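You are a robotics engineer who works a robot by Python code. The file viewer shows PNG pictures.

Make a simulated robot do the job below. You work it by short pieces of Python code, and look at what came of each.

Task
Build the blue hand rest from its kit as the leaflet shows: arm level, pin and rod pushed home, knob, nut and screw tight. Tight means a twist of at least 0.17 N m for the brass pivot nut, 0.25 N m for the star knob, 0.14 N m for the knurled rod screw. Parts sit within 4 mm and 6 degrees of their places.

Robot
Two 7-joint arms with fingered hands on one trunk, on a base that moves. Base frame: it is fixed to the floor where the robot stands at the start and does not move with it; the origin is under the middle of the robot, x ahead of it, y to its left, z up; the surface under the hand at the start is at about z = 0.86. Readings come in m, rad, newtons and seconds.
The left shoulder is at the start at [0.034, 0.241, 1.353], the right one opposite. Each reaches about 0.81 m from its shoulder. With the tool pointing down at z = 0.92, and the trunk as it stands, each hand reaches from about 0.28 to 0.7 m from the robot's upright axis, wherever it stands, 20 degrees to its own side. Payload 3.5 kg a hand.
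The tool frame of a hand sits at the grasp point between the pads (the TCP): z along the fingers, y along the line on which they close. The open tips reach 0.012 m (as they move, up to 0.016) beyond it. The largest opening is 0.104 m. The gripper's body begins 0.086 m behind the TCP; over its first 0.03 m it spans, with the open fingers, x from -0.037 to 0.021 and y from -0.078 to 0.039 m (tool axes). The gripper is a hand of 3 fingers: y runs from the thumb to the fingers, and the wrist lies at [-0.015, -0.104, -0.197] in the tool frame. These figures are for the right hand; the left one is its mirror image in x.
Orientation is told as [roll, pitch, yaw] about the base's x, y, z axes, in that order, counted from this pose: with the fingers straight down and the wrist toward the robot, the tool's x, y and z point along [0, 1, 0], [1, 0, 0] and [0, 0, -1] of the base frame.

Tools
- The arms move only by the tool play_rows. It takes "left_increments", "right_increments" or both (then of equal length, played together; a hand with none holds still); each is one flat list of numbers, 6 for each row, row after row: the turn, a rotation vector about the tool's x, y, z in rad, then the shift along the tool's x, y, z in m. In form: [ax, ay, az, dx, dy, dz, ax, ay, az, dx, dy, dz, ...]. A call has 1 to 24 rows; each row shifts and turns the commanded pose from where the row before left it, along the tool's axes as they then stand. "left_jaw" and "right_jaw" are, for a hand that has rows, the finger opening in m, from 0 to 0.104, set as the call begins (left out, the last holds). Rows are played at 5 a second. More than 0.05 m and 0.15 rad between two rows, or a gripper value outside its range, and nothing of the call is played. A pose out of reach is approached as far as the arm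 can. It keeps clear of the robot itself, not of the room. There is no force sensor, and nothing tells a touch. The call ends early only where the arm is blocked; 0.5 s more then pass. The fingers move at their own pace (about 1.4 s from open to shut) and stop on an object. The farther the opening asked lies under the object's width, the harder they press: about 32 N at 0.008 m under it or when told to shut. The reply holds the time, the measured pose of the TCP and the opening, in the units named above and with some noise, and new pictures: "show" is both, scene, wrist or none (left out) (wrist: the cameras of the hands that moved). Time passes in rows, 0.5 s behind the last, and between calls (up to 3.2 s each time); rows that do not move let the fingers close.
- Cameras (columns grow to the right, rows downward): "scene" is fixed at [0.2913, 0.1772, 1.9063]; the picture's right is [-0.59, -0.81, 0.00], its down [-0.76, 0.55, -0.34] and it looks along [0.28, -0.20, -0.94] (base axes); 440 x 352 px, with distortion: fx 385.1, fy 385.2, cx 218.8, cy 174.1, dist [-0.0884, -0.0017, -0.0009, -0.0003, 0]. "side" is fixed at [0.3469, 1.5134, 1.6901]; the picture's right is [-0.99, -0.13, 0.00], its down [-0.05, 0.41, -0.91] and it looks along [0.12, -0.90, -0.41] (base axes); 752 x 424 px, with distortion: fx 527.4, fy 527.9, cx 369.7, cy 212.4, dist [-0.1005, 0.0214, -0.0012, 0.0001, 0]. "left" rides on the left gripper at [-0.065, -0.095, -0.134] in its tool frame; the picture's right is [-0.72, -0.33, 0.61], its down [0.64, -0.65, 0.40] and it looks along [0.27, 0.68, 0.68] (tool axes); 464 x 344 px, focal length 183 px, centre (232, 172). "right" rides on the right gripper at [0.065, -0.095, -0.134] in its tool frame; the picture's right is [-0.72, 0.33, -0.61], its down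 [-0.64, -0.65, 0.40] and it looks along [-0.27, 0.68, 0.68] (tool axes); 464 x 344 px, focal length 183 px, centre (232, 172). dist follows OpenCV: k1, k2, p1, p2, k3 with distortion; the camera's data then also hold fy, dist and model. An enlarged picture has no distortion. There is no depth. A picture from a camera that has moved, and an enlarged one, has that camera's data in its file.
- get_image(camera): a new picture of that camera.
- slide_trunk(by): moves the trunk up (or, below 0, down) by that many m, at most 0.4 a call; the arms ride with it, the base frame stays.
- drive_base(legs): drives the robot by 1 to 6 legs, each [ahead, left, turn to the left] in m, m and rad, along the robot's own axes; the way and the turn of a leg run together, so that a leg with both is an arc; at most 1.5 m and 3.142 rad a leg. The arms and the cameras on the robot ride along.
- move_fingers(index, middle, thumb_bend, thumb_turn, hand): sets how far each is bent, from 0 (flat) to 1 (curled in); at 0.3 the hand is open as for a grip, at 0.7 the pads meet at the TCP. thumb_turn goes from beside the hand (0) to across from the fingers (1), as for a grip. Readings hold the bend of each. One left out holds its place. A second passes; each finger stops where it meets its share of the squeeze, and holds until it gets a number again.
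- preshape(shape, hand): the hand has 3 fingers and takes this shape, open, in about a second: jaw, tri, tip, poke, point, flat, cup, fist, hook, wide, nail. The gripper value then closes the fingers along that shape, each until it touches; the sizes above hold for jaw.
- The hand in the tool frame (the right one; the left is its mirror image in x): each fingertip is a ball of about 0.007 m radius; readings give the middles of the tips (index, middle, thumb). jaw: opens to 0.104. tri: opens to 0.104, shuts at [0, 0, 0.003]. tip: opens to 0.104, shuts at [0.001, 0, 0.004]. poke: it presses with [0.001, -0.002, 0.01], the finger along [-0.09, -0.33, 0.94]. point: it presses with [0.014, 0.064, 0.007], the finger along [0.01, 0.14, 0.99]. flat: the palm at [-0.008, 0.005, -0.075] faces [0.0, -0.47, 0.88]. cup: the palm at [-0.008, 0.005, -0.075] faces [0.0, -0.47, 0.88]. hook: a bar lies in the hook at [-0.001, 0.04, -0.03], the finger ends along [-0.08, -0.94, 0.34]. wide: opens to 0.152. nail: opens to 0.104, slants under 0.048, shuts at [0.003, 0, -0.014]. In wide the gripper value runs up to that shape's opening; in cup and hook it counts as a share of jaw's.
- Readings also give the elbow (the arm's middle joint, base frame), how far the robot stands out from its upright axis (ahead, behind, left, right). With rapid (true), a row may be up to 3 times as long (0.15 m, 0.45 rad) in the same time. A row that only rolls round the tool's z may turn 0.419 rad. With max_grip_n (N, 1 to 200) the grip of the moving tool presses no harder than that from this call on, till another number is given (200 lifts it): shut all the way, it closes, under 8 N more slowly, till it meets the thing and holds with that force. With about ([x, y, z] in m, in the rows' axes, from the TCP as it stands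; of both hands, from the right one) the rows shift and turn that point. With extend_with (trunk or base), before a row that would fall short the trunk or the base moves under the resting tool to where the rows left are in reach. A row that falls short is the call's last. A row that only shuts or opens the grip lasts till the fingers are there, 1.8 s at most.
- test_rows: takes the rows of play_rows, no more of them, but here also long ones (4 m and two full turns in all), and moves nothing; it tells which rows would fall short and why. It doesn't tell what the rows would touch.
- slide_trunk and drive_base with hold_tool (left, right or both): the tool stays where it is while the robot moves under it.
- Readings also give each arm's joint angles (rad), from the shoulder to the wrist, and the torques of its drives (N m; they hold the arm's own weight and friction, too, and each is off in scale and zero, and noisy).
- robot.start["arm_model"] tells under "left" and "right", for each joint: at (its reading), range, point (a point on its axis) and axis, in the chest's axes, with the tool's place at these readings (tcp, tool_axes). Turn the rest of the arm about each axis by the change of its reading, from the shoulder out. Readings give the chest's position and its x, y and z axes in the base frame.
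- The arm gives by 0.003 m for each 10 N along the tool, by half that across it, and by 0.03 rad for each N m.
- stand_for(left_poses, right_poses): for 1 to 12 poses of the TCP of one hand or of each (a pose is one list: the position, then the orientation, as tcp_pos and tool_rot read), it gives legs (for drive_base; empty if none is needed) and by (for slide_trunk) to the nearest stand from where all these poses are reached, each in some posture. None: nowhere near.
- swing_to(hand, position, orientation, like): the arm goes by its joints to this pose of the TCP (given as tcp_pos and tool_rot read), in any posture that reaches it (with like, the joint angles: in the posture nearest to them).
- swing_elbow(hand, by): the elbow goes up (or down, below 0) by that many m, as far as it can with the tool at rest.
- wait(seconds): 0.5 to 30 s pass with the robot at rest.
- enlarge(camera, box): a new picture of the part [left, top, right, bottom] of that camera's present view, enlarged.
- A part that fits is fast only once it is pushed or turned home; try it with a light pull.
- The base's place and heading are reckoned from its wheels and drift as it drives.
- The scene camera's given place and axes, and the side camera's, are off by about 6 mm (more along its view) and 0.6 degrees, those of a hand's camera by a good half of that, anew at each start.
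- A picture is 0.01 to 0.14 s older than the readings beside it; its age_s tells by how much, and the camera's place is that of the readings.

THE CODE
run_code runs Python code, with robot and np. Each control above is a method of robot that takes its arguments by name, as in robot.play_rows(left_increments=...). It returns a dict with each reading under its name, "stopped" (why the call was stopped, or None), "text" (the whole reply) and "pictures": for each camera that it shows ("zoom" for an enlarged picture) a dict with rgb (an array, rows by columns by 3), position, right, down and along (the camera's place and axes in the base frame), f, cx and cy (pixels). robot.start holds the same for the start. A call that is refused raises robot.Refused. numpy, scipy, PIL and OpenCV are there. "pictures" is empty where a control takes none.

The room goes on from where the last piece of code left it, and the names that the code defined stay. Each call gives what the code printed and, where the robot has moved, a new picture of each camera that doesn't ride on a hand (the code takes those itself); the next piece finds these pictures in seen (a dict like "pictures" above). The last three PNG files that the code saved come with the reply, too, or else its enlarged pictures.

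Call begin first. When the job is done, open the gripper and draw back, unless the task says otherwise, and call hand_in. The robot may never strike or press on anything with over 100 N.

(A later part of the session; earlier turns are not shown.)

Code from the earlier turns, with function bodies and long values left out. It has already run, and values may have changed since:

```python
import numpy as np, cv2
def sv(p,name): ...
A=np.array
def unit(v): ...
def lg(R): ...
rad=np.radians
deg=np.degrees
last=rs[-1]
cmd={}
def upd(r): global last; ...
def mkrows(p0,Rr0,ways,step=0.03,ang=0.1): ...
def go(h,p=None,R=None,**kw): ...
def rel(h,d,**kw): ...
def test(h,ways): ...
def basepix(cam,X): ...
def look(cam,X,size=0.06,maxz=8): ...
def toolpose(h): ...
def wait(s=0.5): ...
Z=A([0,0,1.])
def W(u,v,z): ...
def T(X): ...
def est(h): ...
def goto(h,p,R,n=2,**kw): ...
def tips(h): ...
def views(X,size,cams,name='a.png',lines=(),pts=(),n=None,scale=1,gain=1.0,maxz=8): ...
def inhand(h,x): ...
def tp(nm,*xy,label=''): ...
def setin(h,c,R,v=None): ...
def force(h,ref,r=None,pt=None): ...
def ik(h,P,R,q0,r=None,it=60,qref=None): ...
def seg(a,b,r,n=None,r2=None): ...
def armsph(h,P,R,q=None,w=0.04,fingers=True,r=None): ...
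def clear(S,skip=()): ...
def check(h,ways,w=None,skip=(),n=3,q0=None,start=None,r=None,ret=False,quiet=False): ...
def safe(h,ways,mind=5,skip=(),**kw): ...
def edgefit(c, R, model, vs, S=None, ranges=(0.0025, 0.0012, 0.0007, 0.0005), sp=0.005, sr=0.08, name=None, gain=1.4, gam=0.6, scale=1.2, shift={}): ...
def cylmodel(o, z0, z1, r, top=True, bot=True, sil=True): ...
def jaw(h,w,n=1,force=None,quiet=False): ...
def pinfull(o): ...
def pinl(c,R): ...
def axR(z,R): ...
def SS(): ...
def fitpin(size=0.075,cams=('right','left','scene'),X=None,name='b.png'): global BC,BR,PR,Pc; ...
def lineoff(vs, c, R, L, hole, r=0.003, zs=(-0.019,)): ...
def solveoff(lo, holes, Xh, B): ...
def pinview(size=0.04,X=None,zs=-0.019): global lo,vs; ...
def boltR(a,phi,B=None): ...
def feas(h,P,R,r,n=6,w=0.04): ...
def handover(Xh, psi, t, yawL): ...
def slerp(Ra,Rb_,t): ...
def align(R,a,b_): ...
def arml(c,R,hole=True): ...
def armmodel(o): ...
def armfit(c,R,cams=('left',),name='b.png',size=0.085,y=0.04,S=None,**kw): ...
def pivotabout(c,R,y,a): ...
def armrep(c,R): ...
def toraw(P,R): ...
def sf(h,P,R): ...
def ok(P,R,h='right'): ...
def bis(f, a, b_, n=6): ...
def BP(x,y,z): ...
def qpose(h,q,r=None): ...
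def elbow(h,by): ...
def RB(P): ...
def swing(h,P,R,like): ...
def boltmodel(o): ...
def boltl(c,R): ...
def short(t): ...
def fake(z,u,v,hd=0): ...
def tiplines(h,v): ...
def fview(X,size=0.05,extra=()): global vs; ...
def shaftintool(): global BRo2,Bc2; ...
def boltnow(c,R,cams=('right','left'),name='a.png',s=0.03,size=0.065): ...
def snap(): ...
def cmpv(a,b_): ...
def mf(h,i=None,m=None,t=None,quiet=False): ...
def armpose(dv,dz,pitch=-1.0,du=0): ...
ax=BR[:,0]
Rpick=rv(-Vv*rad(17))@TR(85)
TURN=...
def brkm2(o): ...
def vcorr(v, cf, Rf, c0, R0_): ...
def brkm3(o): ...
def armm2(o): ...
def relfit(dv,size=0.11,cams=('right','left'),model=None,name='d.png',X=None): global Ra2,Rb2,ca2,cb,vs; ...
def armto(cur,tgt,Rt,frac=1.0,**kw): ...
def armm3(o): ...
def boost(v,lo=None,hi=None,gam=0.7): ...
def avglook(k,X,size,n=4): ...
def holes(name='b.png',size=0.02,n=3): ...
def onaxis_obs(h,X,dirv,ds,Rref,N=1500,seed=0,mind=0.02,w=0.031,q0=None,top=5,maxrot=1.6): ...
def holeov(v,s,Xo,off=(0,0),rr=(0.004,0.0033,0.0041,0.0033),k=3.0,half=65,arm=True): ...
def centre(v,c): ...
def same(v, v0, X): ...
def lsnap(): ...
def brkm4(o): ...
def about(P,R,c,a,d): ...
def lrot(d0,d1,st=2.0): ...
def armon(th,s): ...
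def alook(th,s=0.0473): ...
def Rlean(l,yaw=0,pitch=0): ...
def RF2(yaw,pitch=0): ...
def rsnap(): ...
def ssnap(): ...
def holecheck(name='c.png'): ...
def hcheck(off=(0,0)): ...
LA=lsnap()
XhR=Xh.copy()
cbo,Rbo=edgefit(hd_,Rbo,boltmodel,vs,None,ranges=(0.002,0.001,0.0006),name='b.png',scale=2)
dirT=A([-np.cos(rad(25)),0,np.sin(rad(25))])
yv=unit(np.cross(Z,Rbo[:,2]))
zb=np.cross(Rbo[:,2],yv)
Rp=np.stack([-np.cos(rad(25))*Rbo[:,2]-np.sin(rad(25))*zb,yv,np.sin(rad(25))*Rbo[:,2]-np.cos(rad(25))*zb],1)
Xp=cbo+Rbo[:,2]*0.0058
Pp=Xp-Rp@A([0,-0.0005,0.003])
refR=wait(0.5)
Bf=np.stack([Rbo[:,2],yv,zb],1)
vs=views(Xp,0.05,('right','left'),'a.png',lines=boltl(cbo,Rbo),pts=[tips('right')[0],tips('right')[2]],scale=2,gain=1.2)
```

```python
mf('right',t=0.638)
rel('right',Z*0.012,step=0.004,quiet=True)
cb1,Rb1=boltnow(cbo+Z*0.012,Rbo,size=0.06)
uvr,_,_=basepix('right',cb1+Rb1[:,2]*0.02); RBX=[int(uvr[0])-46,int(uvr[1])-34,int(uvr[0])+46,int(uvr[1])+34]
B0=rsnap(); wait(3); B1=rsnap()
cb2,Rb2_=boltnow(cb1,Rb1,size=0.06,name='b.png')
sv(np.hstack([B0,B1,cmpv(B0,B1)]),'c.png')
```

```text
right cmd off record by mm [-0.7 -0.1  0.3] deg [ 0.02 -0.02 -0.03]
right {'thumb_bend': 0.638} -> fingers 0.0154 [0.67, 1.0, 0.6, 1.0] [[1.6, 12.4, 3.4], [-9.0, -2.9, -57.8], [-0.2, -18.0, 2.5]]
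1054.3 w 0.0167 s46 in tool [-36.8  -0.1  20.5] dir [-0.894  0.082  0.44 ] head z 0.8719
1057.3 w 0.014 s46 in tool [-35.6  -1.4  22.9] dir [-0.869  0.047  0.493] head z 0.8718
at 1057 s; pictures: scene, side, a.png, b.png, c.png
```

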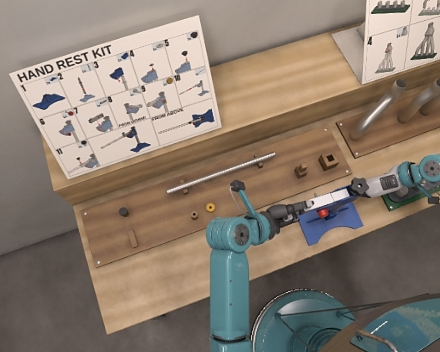

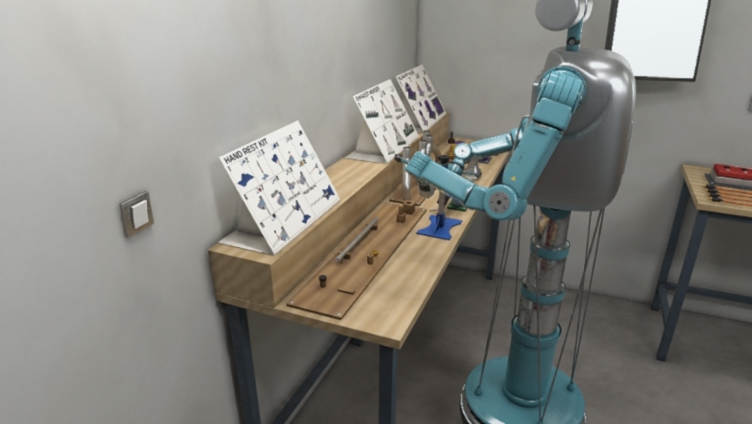

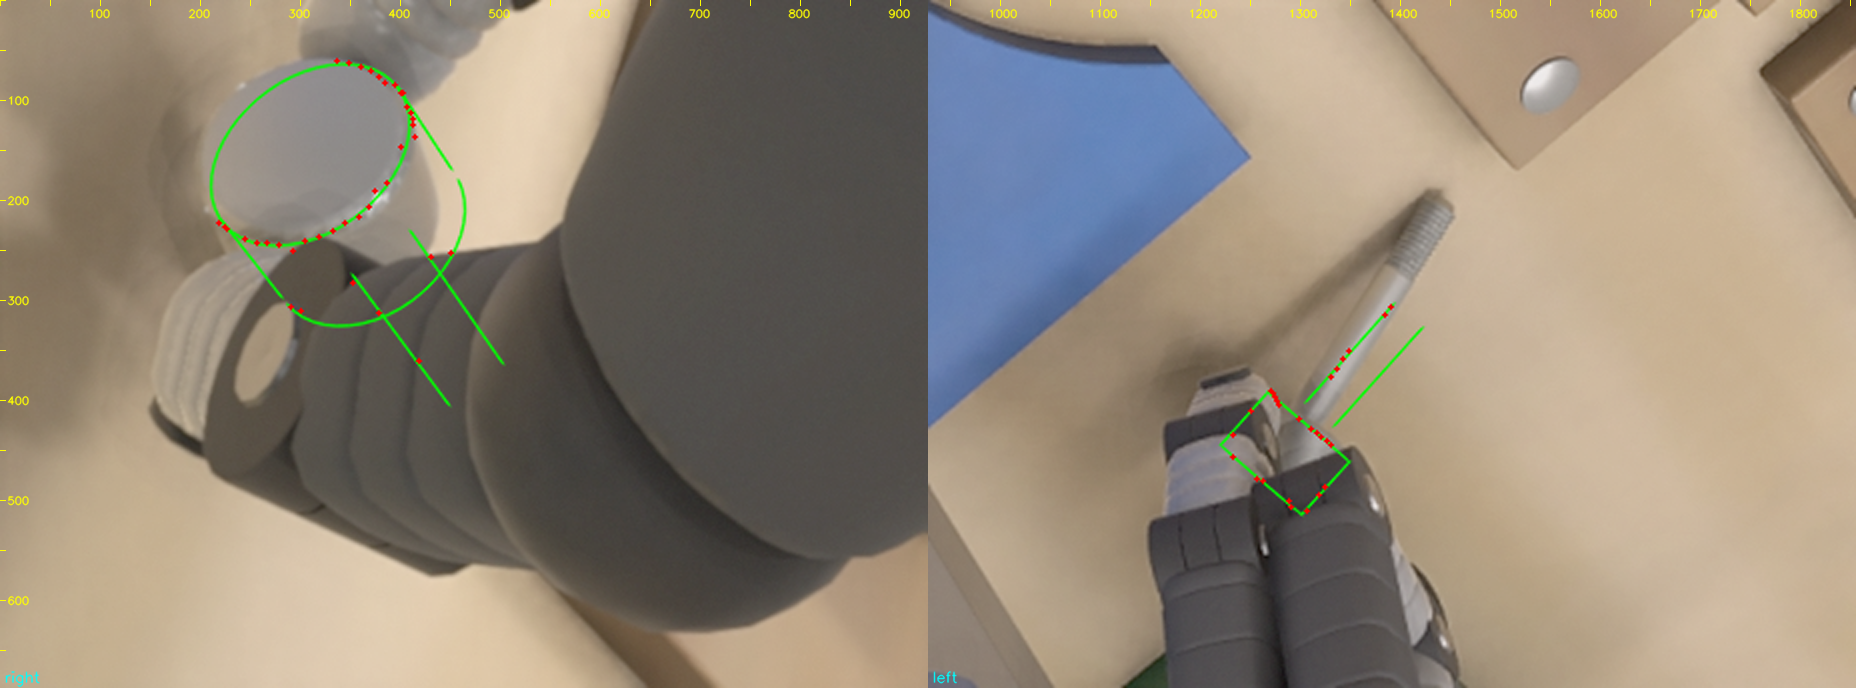

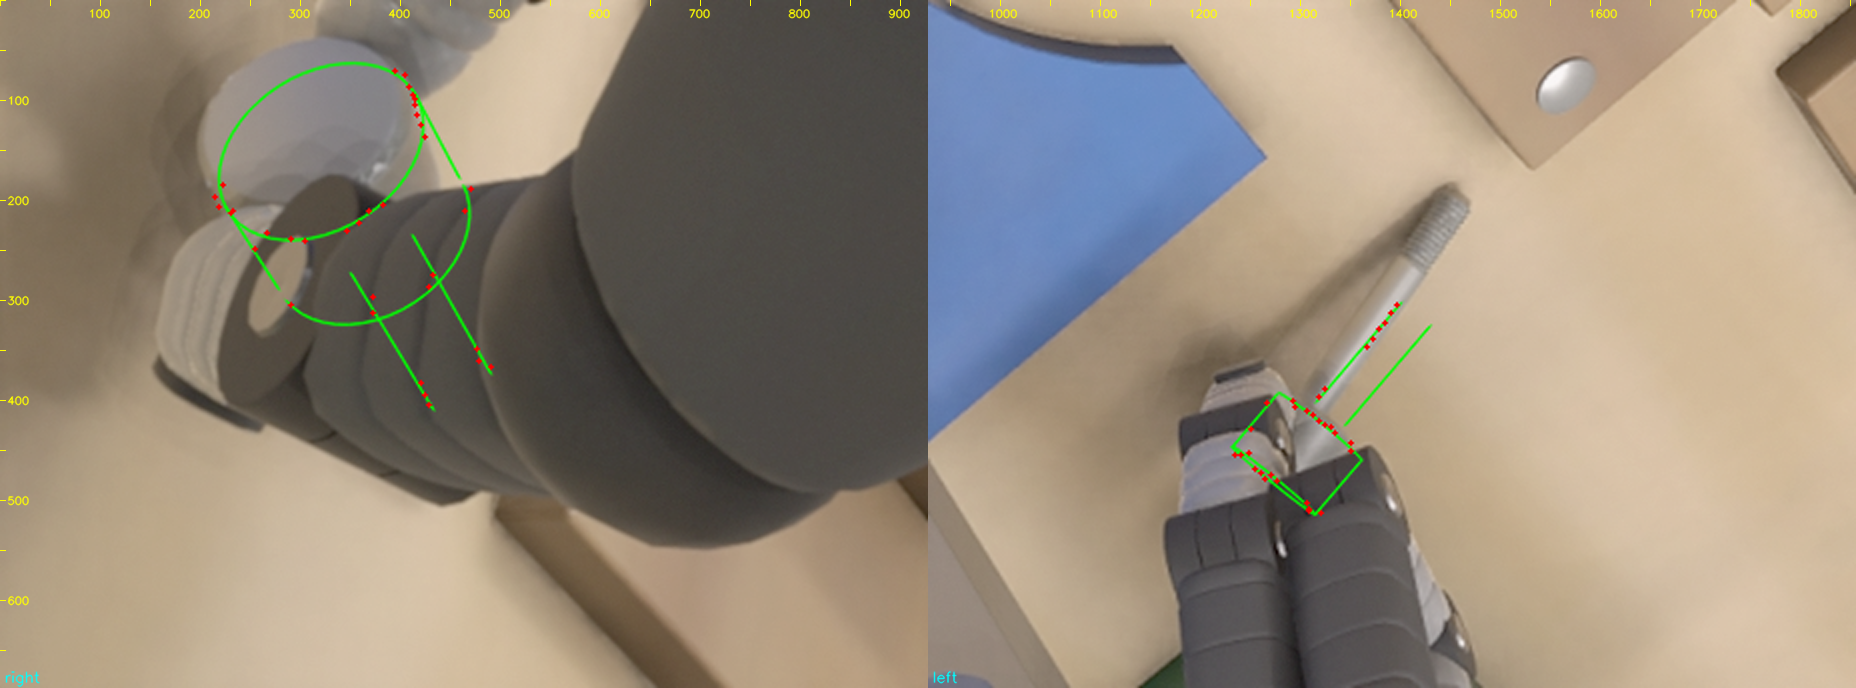

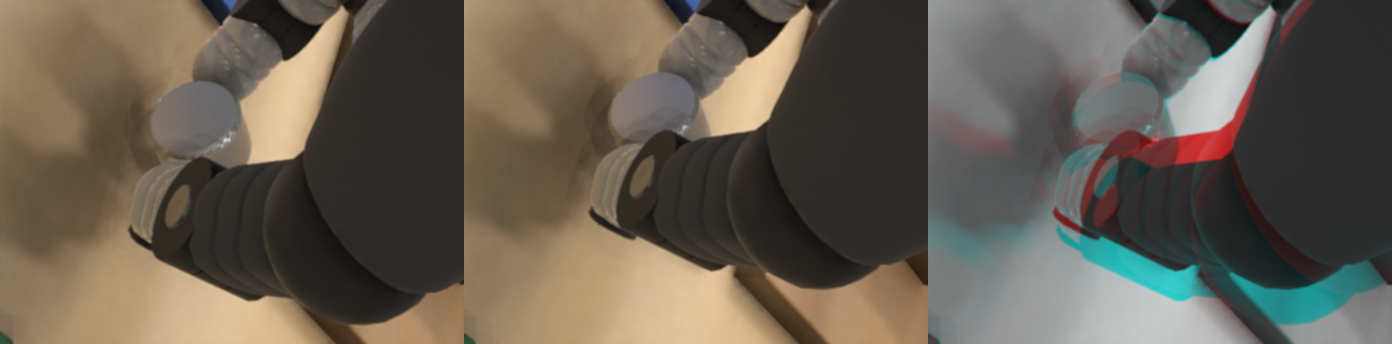

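```python
rel('right',-Z*0.012,step=0.003,quiet=True); wait(0.5); print(last['right_width'],last['right_bend'],force('right',refR).round(1))
def bm2(o): return cylmodel(o,0.0008,0.0122,0.0087)+cylmodel(o,0.016,0.053,0.003,top=False,bot=False)
def boltfit(c,R,cams=('right','left'),name='a.png',s=0.028,size=0.065,ranges=(0.003,0.002,0.001,0.0006),S='hand'):
    global vs
    vs={k:look(k,c+R[:,2]*s,size) for k in cams}; vs={k:v for k,v in vs.items() if v}
    P,Q=toolpose('right'); Sx=np.concatenate(list(armsph('right',P,Q,None,0.017).values())) if S=='hand' else S
    c,R=edgefit(c,R,bm2,vs,Sx,ranges=ranges,name=name,scale=2 if len(vs)<3 else 1.15,gain=1.5)
    print(last['clock'],'w',last['right_width'],'s6 in tool',(Q.T@(c+R[:,2]*0.006-P)*1000).round(1),'tip',(Q.T@(c+R[:,2]*0.0545-P)*1000).round(1),'dir',(Q.T@R[:,2]).round(3),'head z',c[2].round(4))
    return c,R
cb1,Rb1=boltfit(cbo,Rbo)
```

```text
0.0159 [0.67, 1.0, 0.59, 1.0] [ 0.1  0.1 -0.5]
1059.0 w 0.0159 s6 in tool [-0.3 -2.7  4.1] tip [-45.    0.8  22.4] dir [-0.923  0.072  0.379] head z 0.8589
at 1059 s; pictures: scene, side, a.png
```

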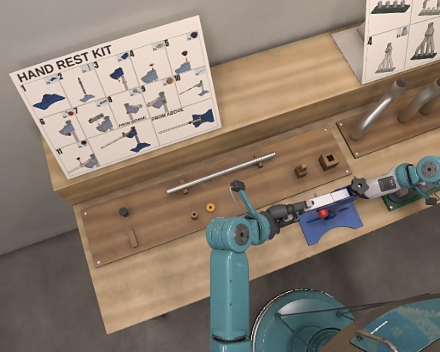

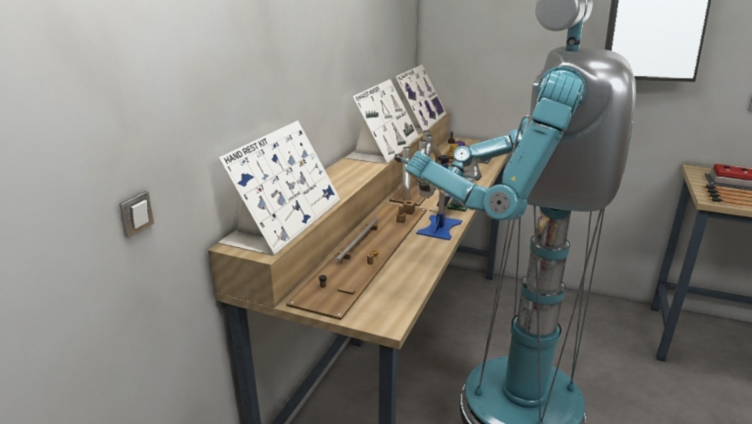

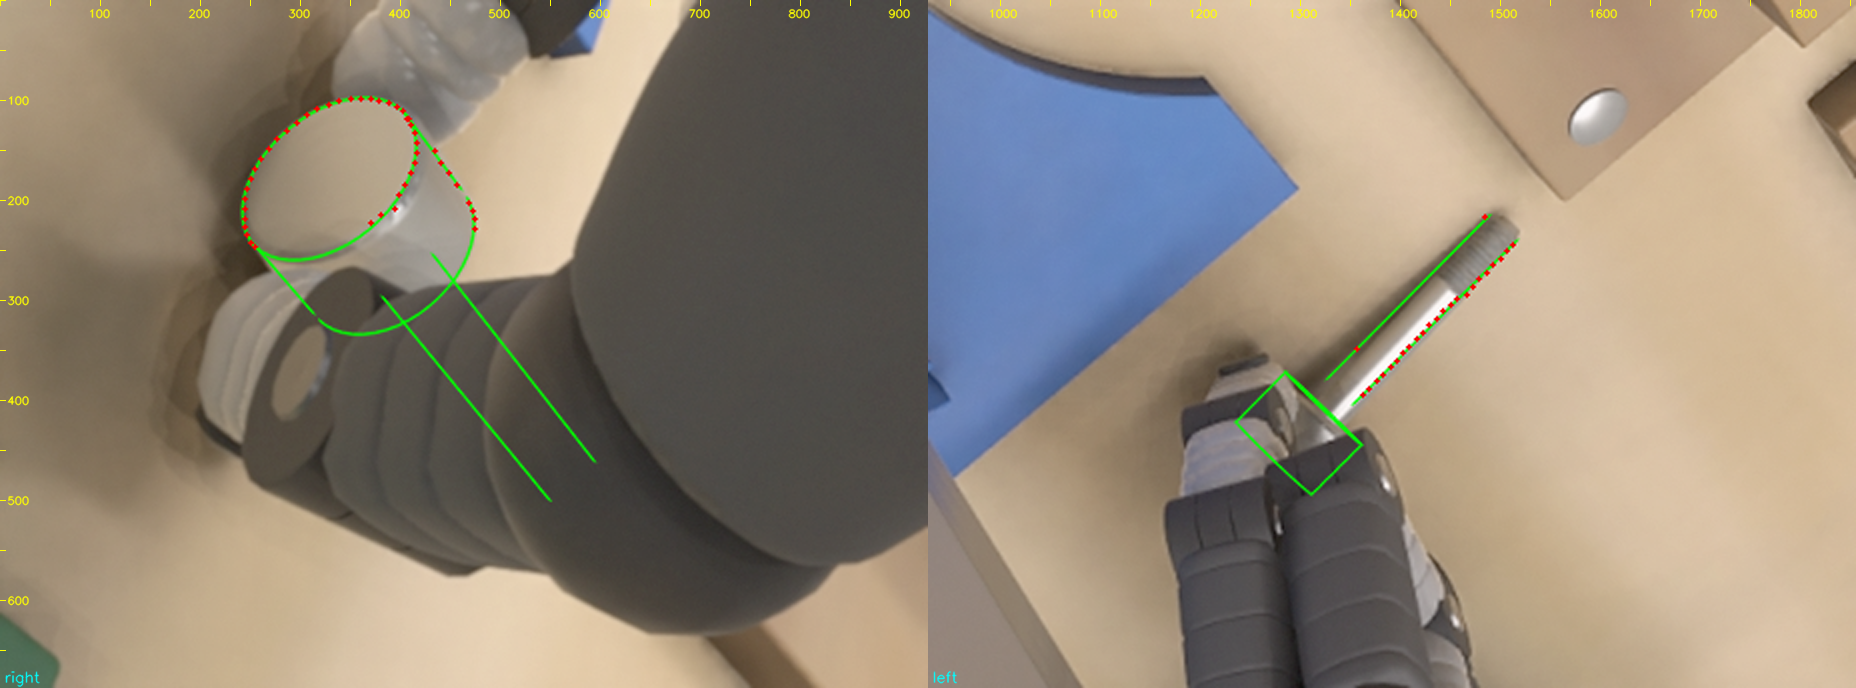

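```python
upd(robot.play_rows(right_increments=[0.0]*6,max_grip_n=200))
mf('right',t=0.636)
ims=[]
for i in range(4):
    wait(0.7); ims.append(rsnap()); print(last['clock'],last['right_width'],last['right_bend'],last['right_shape'])
sv(np.hstack([cmpv(ims[0],ims[1]),cmpv(ims[1],ims[2]),cmpv(ims[2],ims[3])]),'c.png')
```

```text
right {'thumb_bend': 0.636} -> fingers 0.0154 [0.66, 1.0, 0.62, 1.0] [[0.6, 12.6, 3.1], [-9.0, -2.9, -57.8], [0.7, -18.3, 3.4]]
1061.5 0.0149 [0.66, 1.0, 0.62, 1.0] fingers
1062.2 0.0149 [0.66, 1.0, 0.62, 1.0] fingers
1062.9 0.0149 [0.66, 1.0, 0.62, 1.0] fingers
1063.6 0.0149 [0.66, 1.0, 0.62, 1.0] fingers
at 1064 s; pictures: scene, side, c.png
```

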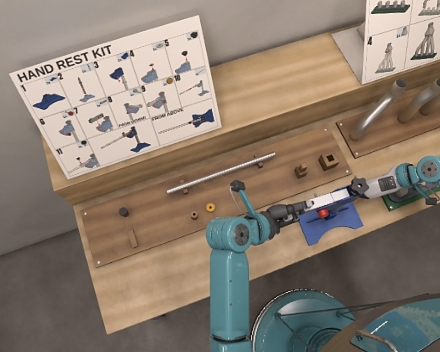

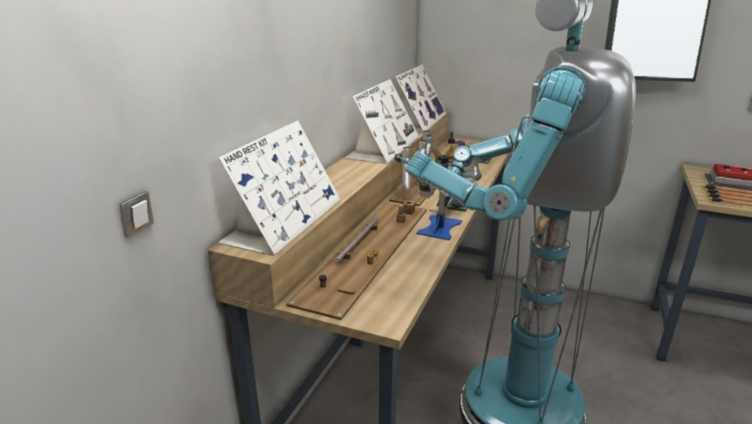

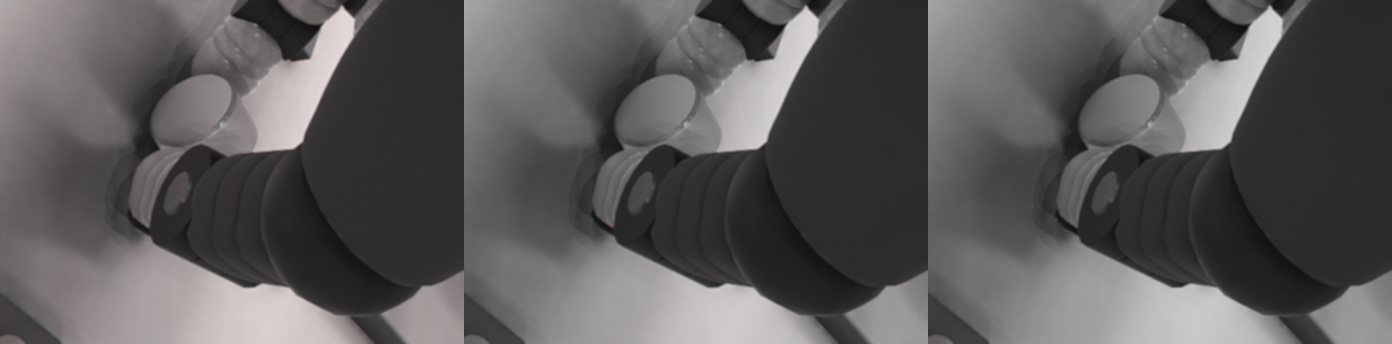

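```python
B0=rsnap()
rel('right',Z*0.015,step=0.004,quiet=True); B1=rsnap()
cb1,Rb1=boltfit(cbo+Z*0.015,Rbo)
wait(3); B2=rsnap()
cb2,Rb2_=boltfit(cb1,Rb1,name='b.png',ranges=(0.0015,0.001,0.0006))
sv(np.hstack([cmpv(B0,B1),cmpv(B1,B2)]),'c.png')
```

```text
1064.9 w 0.015 s6 in tool [ 3.3 -6.5 -1.9] tip [-33.   -9.6  30.2] dir [-0.747 -0.064  0.661] head z 0.8813
1067.9 w 0.015 s6 in tool [ 4.3 -8.2 -4.3] tip [-31.3  -9.3  28.6] dir [-0.735 -0.022  0.678] head z 0.8834
at 1068 s; pictures: scene, side, a.png, b.png, c.png
```

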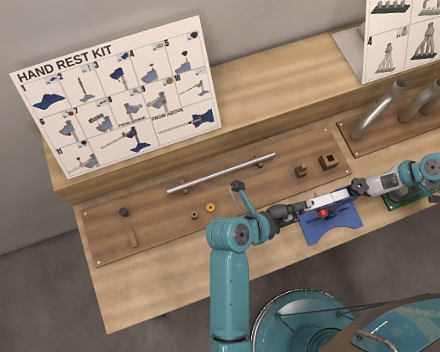

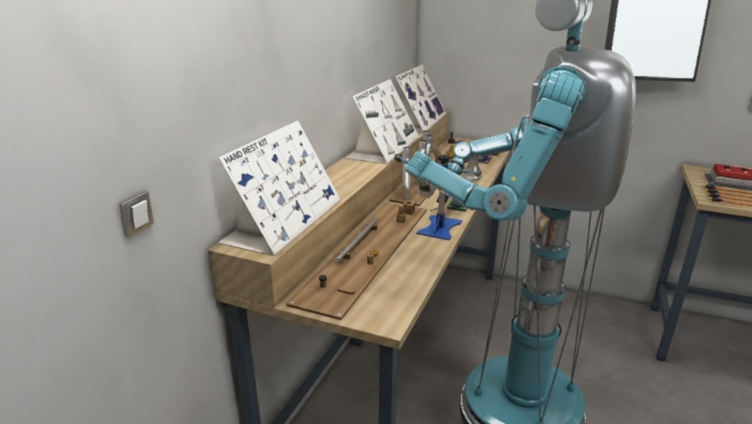

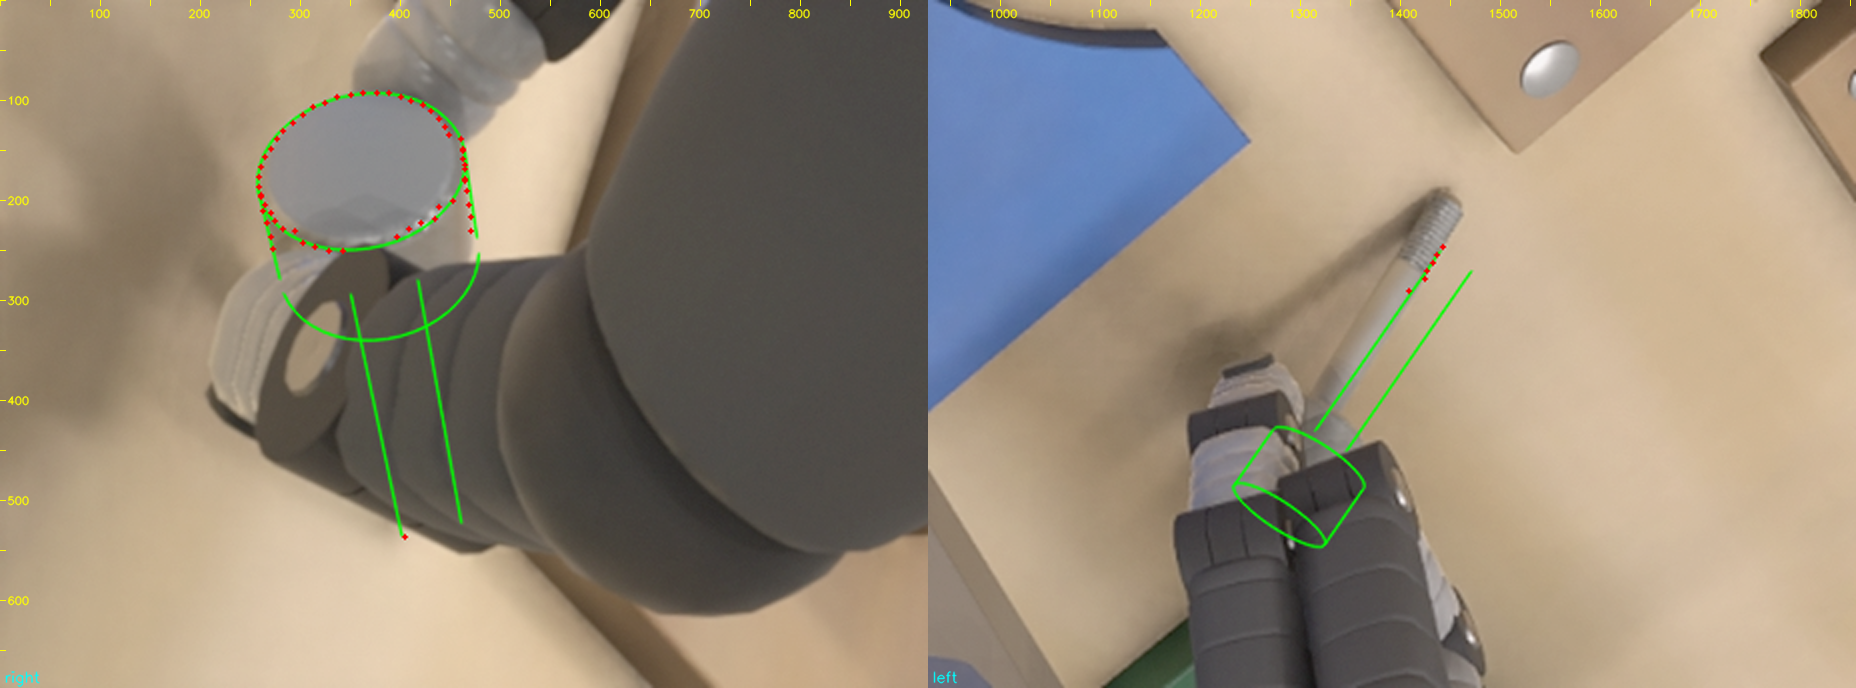

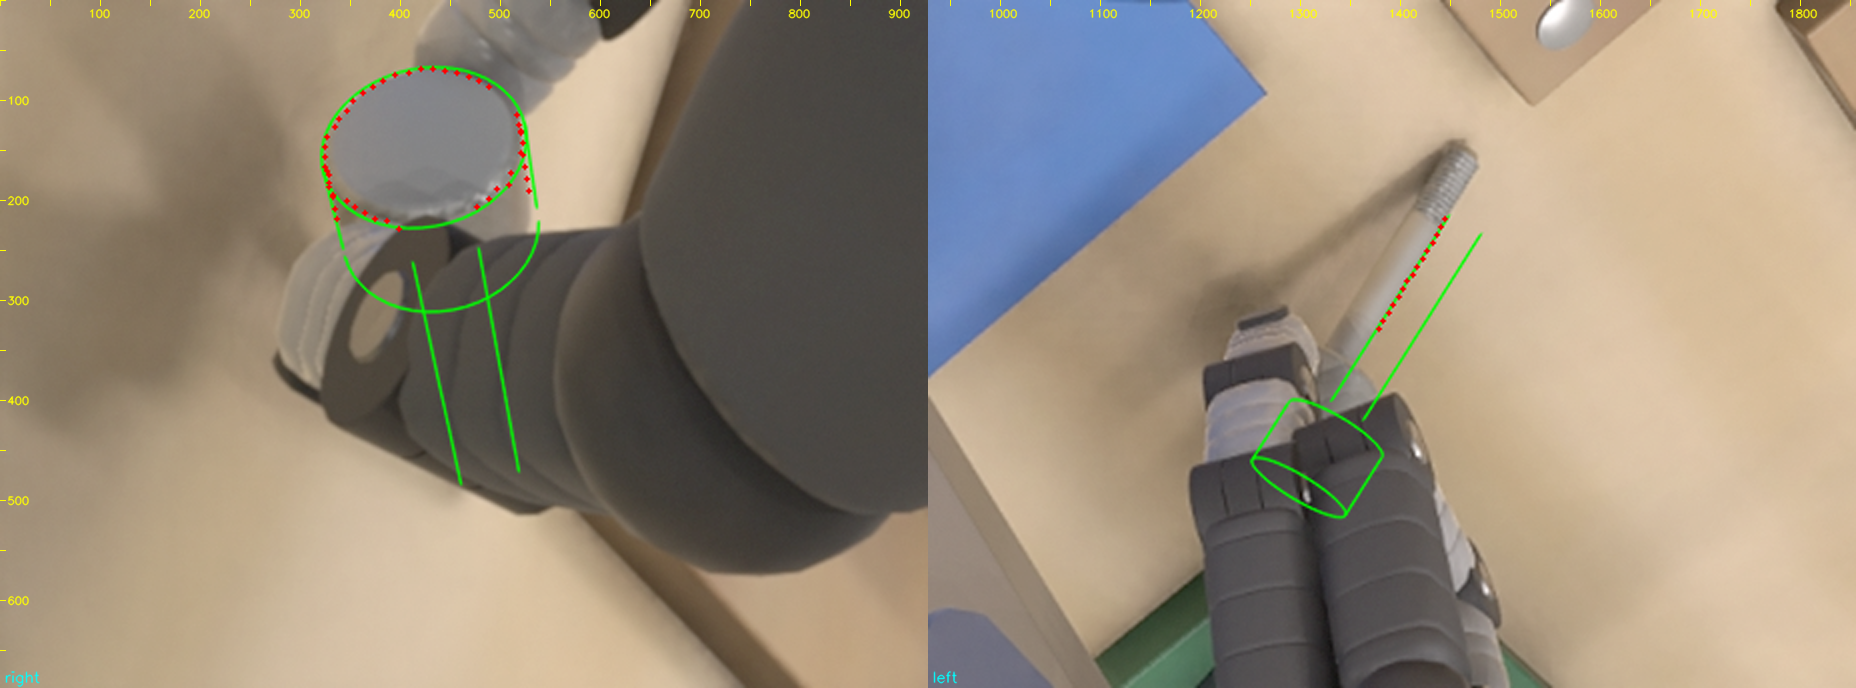

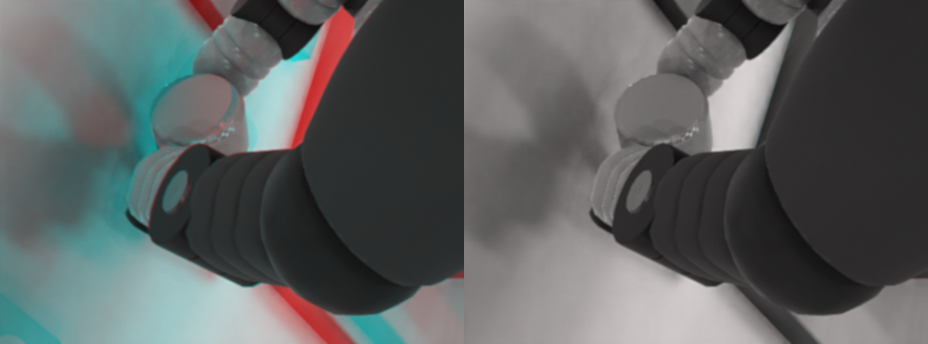

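```python
rel('right',-Z*0.015,step=0.004,quiet=True)
B0=rsnap()
mf('right',t=0.665); wait(0.7); B1=rsnap(); print(last['right_width'],last['right_bend'])
rel('right',Z*0.015,step=0.004,quiet=True); B2=rsnap()
wait(2); B3=rsnap(); print(last['right_width'],last['right_bend'])
sv(np.hstack([cmpv(B0,B1),cmpv(B1,B2),cmpv(B2,B3)]),'c.png')
vs=views(cbo+Z*0.015+Rbo[:,2]*0.028,0.065,('right','left'),'a.png',lines=boltl(cbo+Z*0.015,Rbo),scale=2,gain=1.3)
```

```text
right {'thumb_bend': 0.665} -> fingers 0.0142 [0.65, 1.0, 0.67, 1.0] [[0.2, 13.8, 3.1], [-9.0, -2.9, -57.8], [1.0, -14.7, 4.0]]
0.0141 [0.65, 1.0, 0.67, 1.0]
0.0141 [0.64, 1.0, 0.67, 1.0]
at 1074 s; pictures: scene, side, c.png, a.png
```

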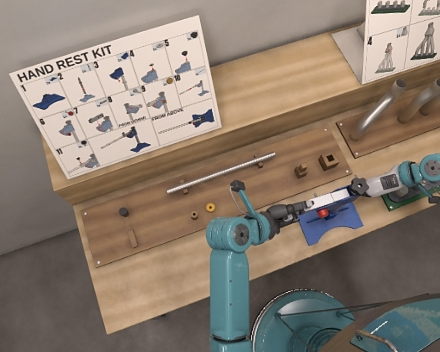

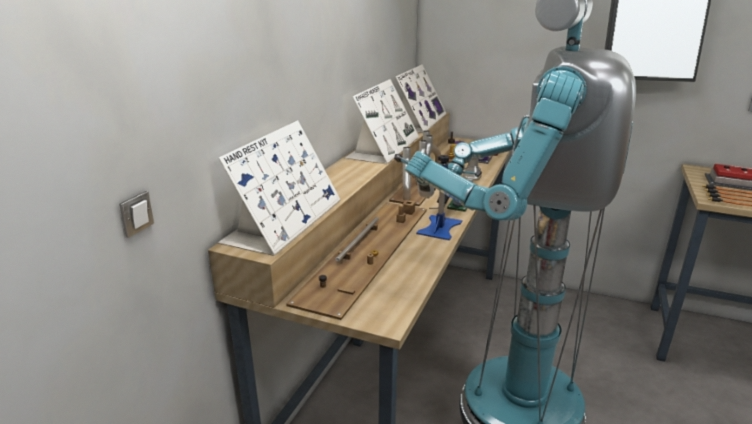

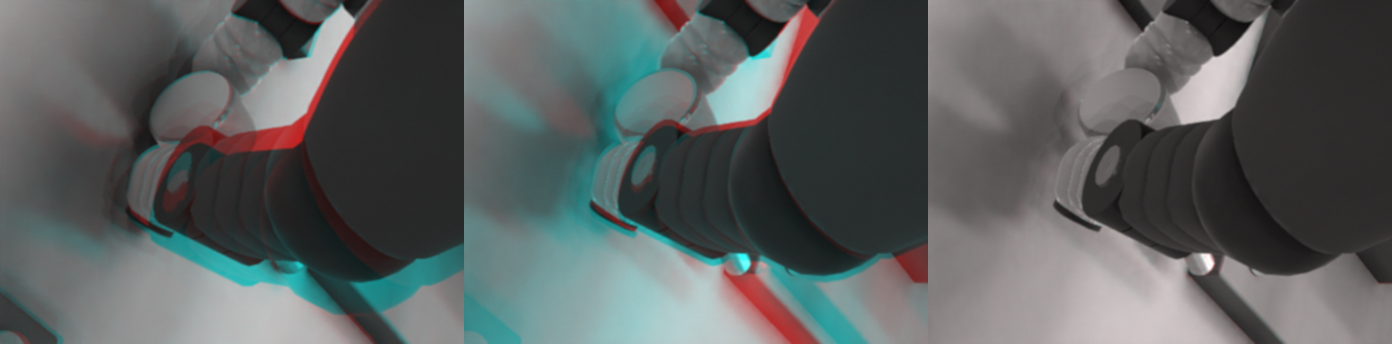

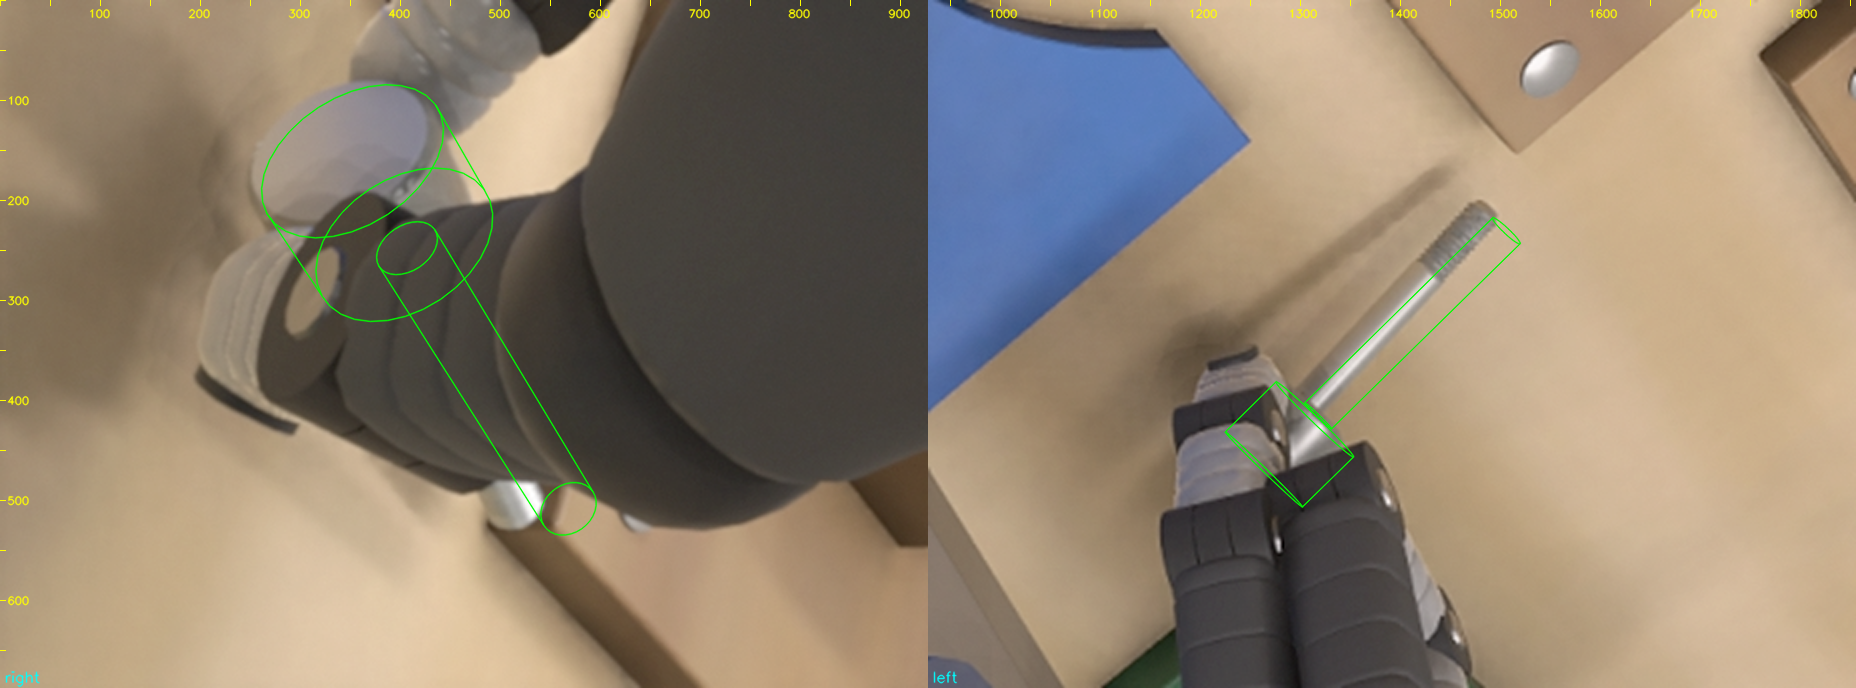

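```python
tip_=tp('a',(513,504),(1485,212),label='tip')
c0_=cbo+Z*0.0145+yv*0.001; R0b=axR(unit(tip_-c0_),np.eye(3))
cb1,Rb1=boltfit(c0_,R0b,ranges=(0.0015,0.001,0.0006),name='b.png')
bolt_in=setin('right',cb1,Rb1)
def insR(x,phi=0,roll=0):
    # tool orientation that lays the held bolt along -ax
    R=boltR(25,phi); return align(R,x[1][:,2],-ax)
Ri=insR(bolt_in); print(deg(T(lg(Ri@boltR(25,0).T))).round(1))
def insP(x,R,d,H=None): # bolt tip d before the hole mouth
    H=XhR if H is None else H
    return H+ax*d-R@(x[0]+x[1][:,2]*0.0545)
w2=[(W(.405,-.29,0.95),Rp),(W(.405,-.30,1.03),Rpick)]+TURN+[(insP(bolt_in,Ri,0.03)+W(0,-0.04,0),Ri),(insP(bolt_in,Ri,0.02),Ri)]
print(test('right',w2)[:150]); check('right',w2,w=0.017,n=5,skip=('boltlying','green','table','apron'))
ins=[(insP(bolt_in,Ri,d),Ri) for d in (0.02,0,-0.02,-0.0415)]
qq=check('right',w2,w=0.017,ret=True,quiet=True); check('right',ins[1:],w=0.017,n=5,start=ins[0],q0=qq)
# the bolt itself along the way
for P,R in mkrows(*cmd['right'],w2,0.04,0.3)[1]:
    c=P+R@bolt_in[0]; t=c+R@bolt_in[1][:,2]*0.055; print(T(c).round(3),T(t).round(3),clear({'b':seg(c,t,0.005)},('boltlying',))[0])
```

```text
tip [ 0.4539 -0.2736  0.8615] [0.3, 0.3]
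1073.6 w 0.0141 s6 in tool [0.7 0.5 5.3] tip [-40.6  -2.4  30.5] dir [-0.852 -0.061  0.519] head z 0.8738
[-0.1 -3.7  6.2]
right hand would fall short: row 6 (row 6: the arm is stretched; short by 0.039 m and 0.367 rad; another posture of the arm reaches the last pose; wit
clear [(27, ('fingers', 'rib'), '1/39'), (37, ('fingers', 'base'), '1/39'), (52, ('fingers', 'mat'), '1/39'), (53, ('fingers', 'armtop'), '39/39'), (53, ('fingers', 'brk'), '39/39')] ik err 29.0 q [ 0.99 -0.04  0.34  0.36  0.48 -1.8   0.96]
clear [(-9, ('fingers', 'brk'), '4/4'), (-6, ('fingers', 'armtop'), '4/4'), (-5, ('fingers', 'knobtop'), '4/4'), (5, ('fingers', 'posttop'), '4/4'), (12, ('fingers', 'nose'), '3/4')] ik err 0.0 q [ 0.58 -0.02  0.05  1.09  0.86 -2.    1.26]
[ 0.401 -0.279  0.91 ] [ 0.454 -0.285  0.896] (19, 'b', 'green')
[ 0.4   -0.289  0.946] [ 0.453 -0.295  0.932] (39, 'b', 'green')
[ 0.4   -0.292  0.973] [ 0.453 -0.298  0.959] (64, 'b', 'green')
[ 0.4   -0.295  1.   ] [ 0.453 -0.302  0.986] (89, 'b', 'green')
[ 0.4   -0.299  1.026] [ 0.453 -0.306  1.013] (111, 'b', 'pipe1a')
[ 0.405 -0.294  1.034] [ 0.452 -0.311  1.011] (110, 'b', 'pipe1a')
[ 0.41  -0.29   1.041] [ 0.449 -0.314  1.011] (113, 'b', 'pipe1a')
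[ 0.415 -0.286  1.049] [ 0.443 -0.315  1.012] (115, 'b', 'green')
[ 0.421 -0.275  1.053] [ 0.436 -0.308  1.012] (112, 'b', 'green')
[ 0.427 -0.265  1.057] [ 0.429 -0.299  1.015] (106, 'b', 'knobtop')
[ 0.433 -0.254  1.061] [ 0.421 -0.288  1.019] (98, 'b', 'knobtop')
[ 0.438 -0.241  1.061] [ 0.413 -0.271  1.023] (88, 'b', 'knobtop')
[ 0.442 -0.227  1.061] [ 0.406 -0.253  1.029] (80, 'b', 'knobtop')
[ 0.447 -0.214  1.061] [ 0.401 -0.232  1.036] (68, 'b', 'brk')
[ 0.456 -0.195  1.068] [ 0.405 -0.207  1.051] (46, 'b', 'brk')
[ 0.466 -0.176  1.074] [ 0.411 -0.181  1.066] (26, 'b', 'brk')
[ 0.475 -0.158  1.081] [ 0.42  -0.155  1.081] (23, 'b', 'knobtop')
[ 0.47  -0.137  1.081] [ 0.415 -0.135  1.081] (19, 'b', 'brk')
[ 0.465 -0.117  1.081] [ 0.41  -0.114  1.081] (14, 'b', 'armtop')
at 1074 s; pictures: scene, side, b.png
```

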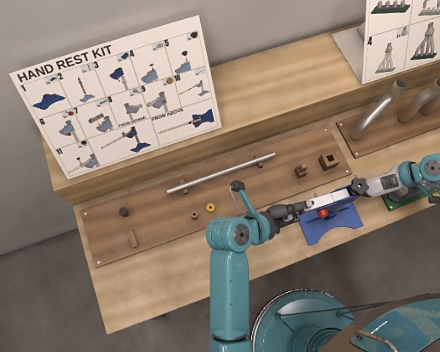

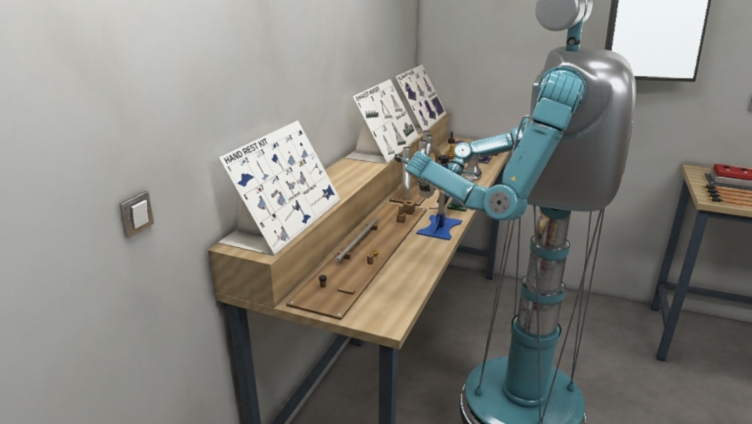

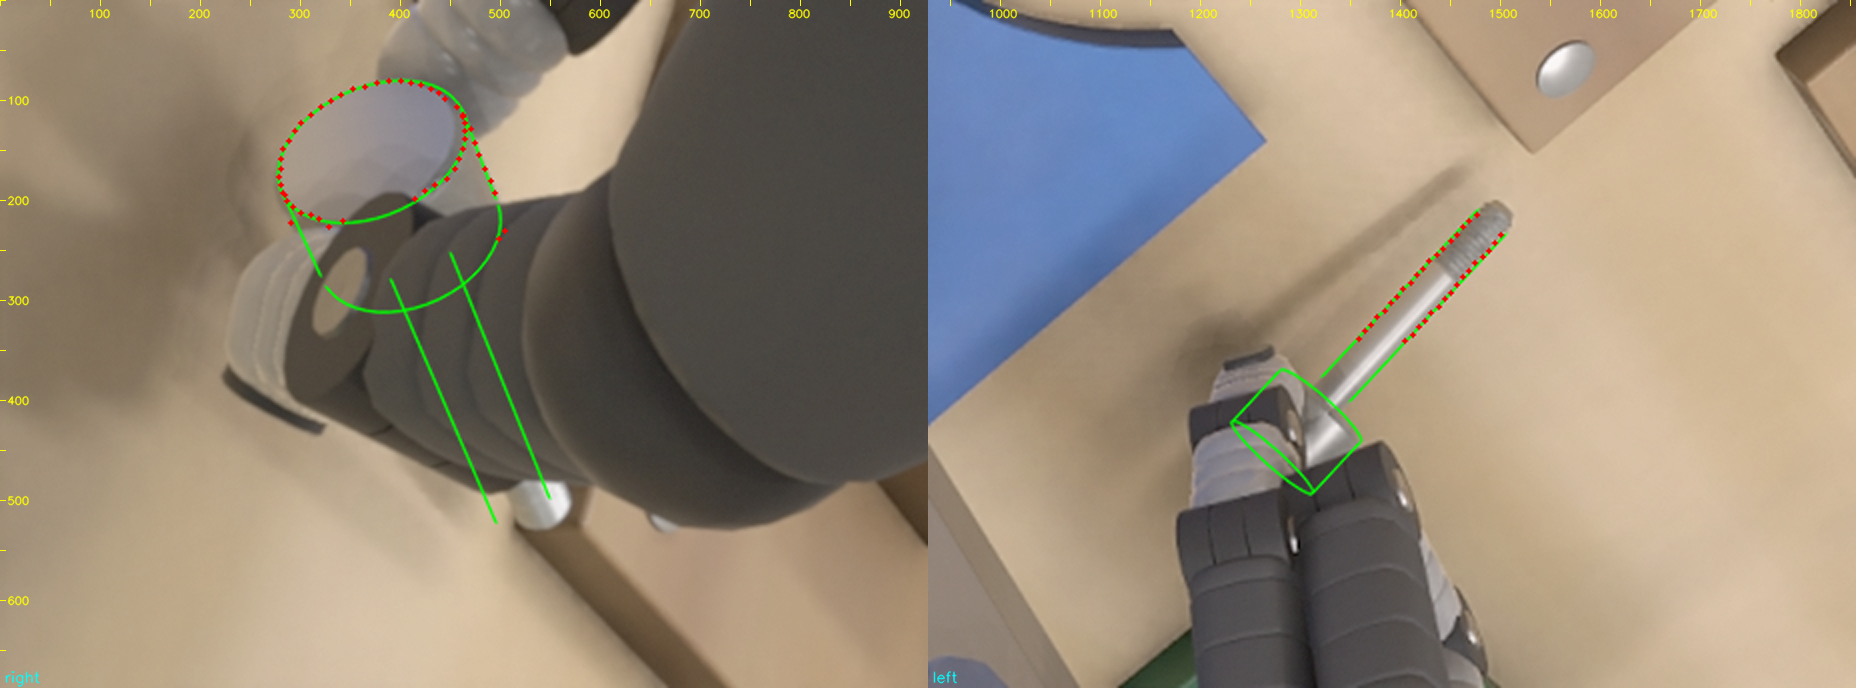

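```python
P,Q=toolpose('right'); d_=unit(tip_-cb1); bolt_in=setin('right',cb1,axR(d_,np.eye(3))); print(bolt_in[1][:,2].round(3))
qs=A([0.8,0.3,-0.8,0.9,1.7,-1.5,1.4])
So=np.concatenate(list(armsph('left',*est('left'),A(last['left_joint angles']),0.027).values()))
for phi in (-20,-10,0,10,20,30,45):
    R=insR(bolt_in,phi); row=[]
    for d in (0.02,0.008,-0.02,-0.039):
        P=insP(bolt_in,R,d); q,e=ik('right',P,R,qs,None,120); S=armsph('right',P,R,q,0.017)
        row.append('d%d e%.0f q4 %.2f q6 %.2f %s'%(d*1000,e*1000,q[3],q[5],clear(S,('brk','armtop'))[0]))
    print(phi,row)
```

```text
[-0.865 -0.03   0.501]
-20 ["d20 e30 q4 0.10 q6 -1.73 (32, 'flange', 'pipe1b')", "d8 e19 q4 0.08 q6 -1.72 (38, 'flange', 'pipe1b')", "d-20 e0 q4 0.40 q6 -1.67 (15, 'fingers', 'knobtop')", "d-39 e0 q4 0.71 q6 -1.61 (-4, 'fingers', 'knobtop')"]
-10 ["d20 e11 q4 0.04 q6 -1.67 (55, 'fingers', 'knobtop')", "d8 e3 q4 0.14 q6 -1.67 (43, 'fingers', 'knobtop')", "d-20 e0 q4 0.75 q6 -1.59 (15, 'fingers', 'knobtop')", "d-39 e0 q4 0.93 q6 -1.55 (-3, 'fingers', 'knobtop')"]
0 ["d20 e0 q4 0.34 q6 -1.63 (55, 'fingers', 'knobtop')", "d8 e0 q4 0.61 q6 -1.60 (43, 'fingers', 'knobtop')", "d-20 e0 q4 0.92 q6 -1.56 (16, 'fingers', 'knobtop')", "d-39 e0 q4 1.07 q6 -1.54 (-2, 'fingers', 'knobtop')"]
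10 ["d20 e0 q4 0.62 q6 -1.61 (54, 'fingers', 'knobtop')", "d8 e0 q4 0.77 q6 -1.60 (44, 'fingers', 'knobtop')", "d-20 e0 q4 1.03 q6 -1.57 (16, 'fingers', 'knobtop')", "d-39 e0 q4 1.17 q6 -1.55 (-1, 'fingers', 'knobtop')"]
20 ["d20 e0 q4 0.72 q6 -1.63 (53, 'fingers', 'knobtop')", "d8 e0 q4 0.86 q6 -1.62 (43, 'fingers', 'knobtop')", "d-20 e0 q4 1.09 q6 -1.61 (17, 'fingers', 'knobtop')", "d-39 e0 q4 1.22 q6 -1.60 (1, 'fingers', 'knobtop')"]
30 ["d20 e0 q4 0.76 q6 -1.67 (52, 'fingers', 'knobtop')", "d8 e0 q4 0.88 q6 -1.68 (42, 'fingers', 'knobtop')", "d-20 e0 q4 1.11 q6 -1.67 (19, 'fingers', 'knobtop')", "d-39 e0 q4 1.24 q6 -1.67 (3, 'fingers', 'knobtop')"]
45 ["d20 e0 q4 0.70 q6 -1.76 (51, 'fingers', 'knobtop')", "d8 e0 q4 0.83 q6 -1.77 (40, 'fingers', 'knobtop')", "d-20 e0 q4 1.08 q6 -1.79 (18, 'fingers', 'knobtop')", "d-39 e0 q4 1.21 q6 -1.80 (2, 'fingers', 'posttop')"]
at 1074 s; pictures: none, as the robot has not moved
```

```python
Ri=insR(bolt_in,12)
w2=[(W(.405,-.29,0.95),Rp),(W(.405,-.30,1.03),Rpick)]+TURN+[(insP(bolt_in,Ri,0.016)+W(0,-0.04,0),Ri),(insP(bolt_in,Ri,0.014),Ri)]
print(test('right',w2+[(insP(bolt_in,Ri,-0.039),Ri)])[:200])
B3=rsnap()
safe('right',w2[:2],step=0.025,ang=0.1,skip=('boltlying','green','table','apron'))
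B4=rsnap()
safe('right',w2[2:],step=0.025,ang=0.1,skip=('boltlying',))
B5=rsnap(); LC=lsnap()
sv(np.hstack([cmpv(B3,B4),cmpv(B4,B5),cmpv(LA,LC)]),'c.png')
c,R=inhand('right',bolt_in)
vs=views(c+R[:,2]*0.04,0.08,('right','left','scene'),'a.png',lines=boltl(c,R),scale=1.4,gain=1.4)
```

```text
every row is in reach
right fingertips at the last pose, as now bent (base frame): [[0.359, -0.218, 1.067], [0.364, -0.277, 1.095], [0.361, -0.213, 1.095]]
clear [(27, ('fingers', 'rib'), '1/9'), (38, ('fingers', 'base'), '1/9'), (52, ('fingers', 'mat'), '1/9')] ik err 0.0 q [ 0.26  0.77 -0.4   1.75  1.3  -1.11 -1.26]
right t 1075.6 p [ 0.3121 -0.3946  1.0309] rpy [-17.   -1.5  70.2] err mm [-1.   0.4  0.9] deg [ 0.02 -0.03  0.02] w 0.0141 q [ 0.26  0.77 -0.41  1.76  1.3  -1.11 -1.25]
clear [(46, ('fingers', 'armtop'), '30/30'), (46, ('fingers', 'brk'), '30/30'), (47, ('fingers', 'knobtop'), '25/30')] ik err 0.0 q [ 0.89  0.13 -0.47  0.73  1.16 -1.77  1.39]
right t 1083.3 p [ 0.4087 -0.2352  1.0833] rpy [ -23.    79.8 -100.7] err mm [1.3 0.  1. ] deg [ 0.05  0.06 -0.15] w 0.0141 q [ 0.91  0.17 -0.58  0.73  1.27 -1.73  1.41]
at 1083 s; pictures: scene, side, c.png, a.png
```

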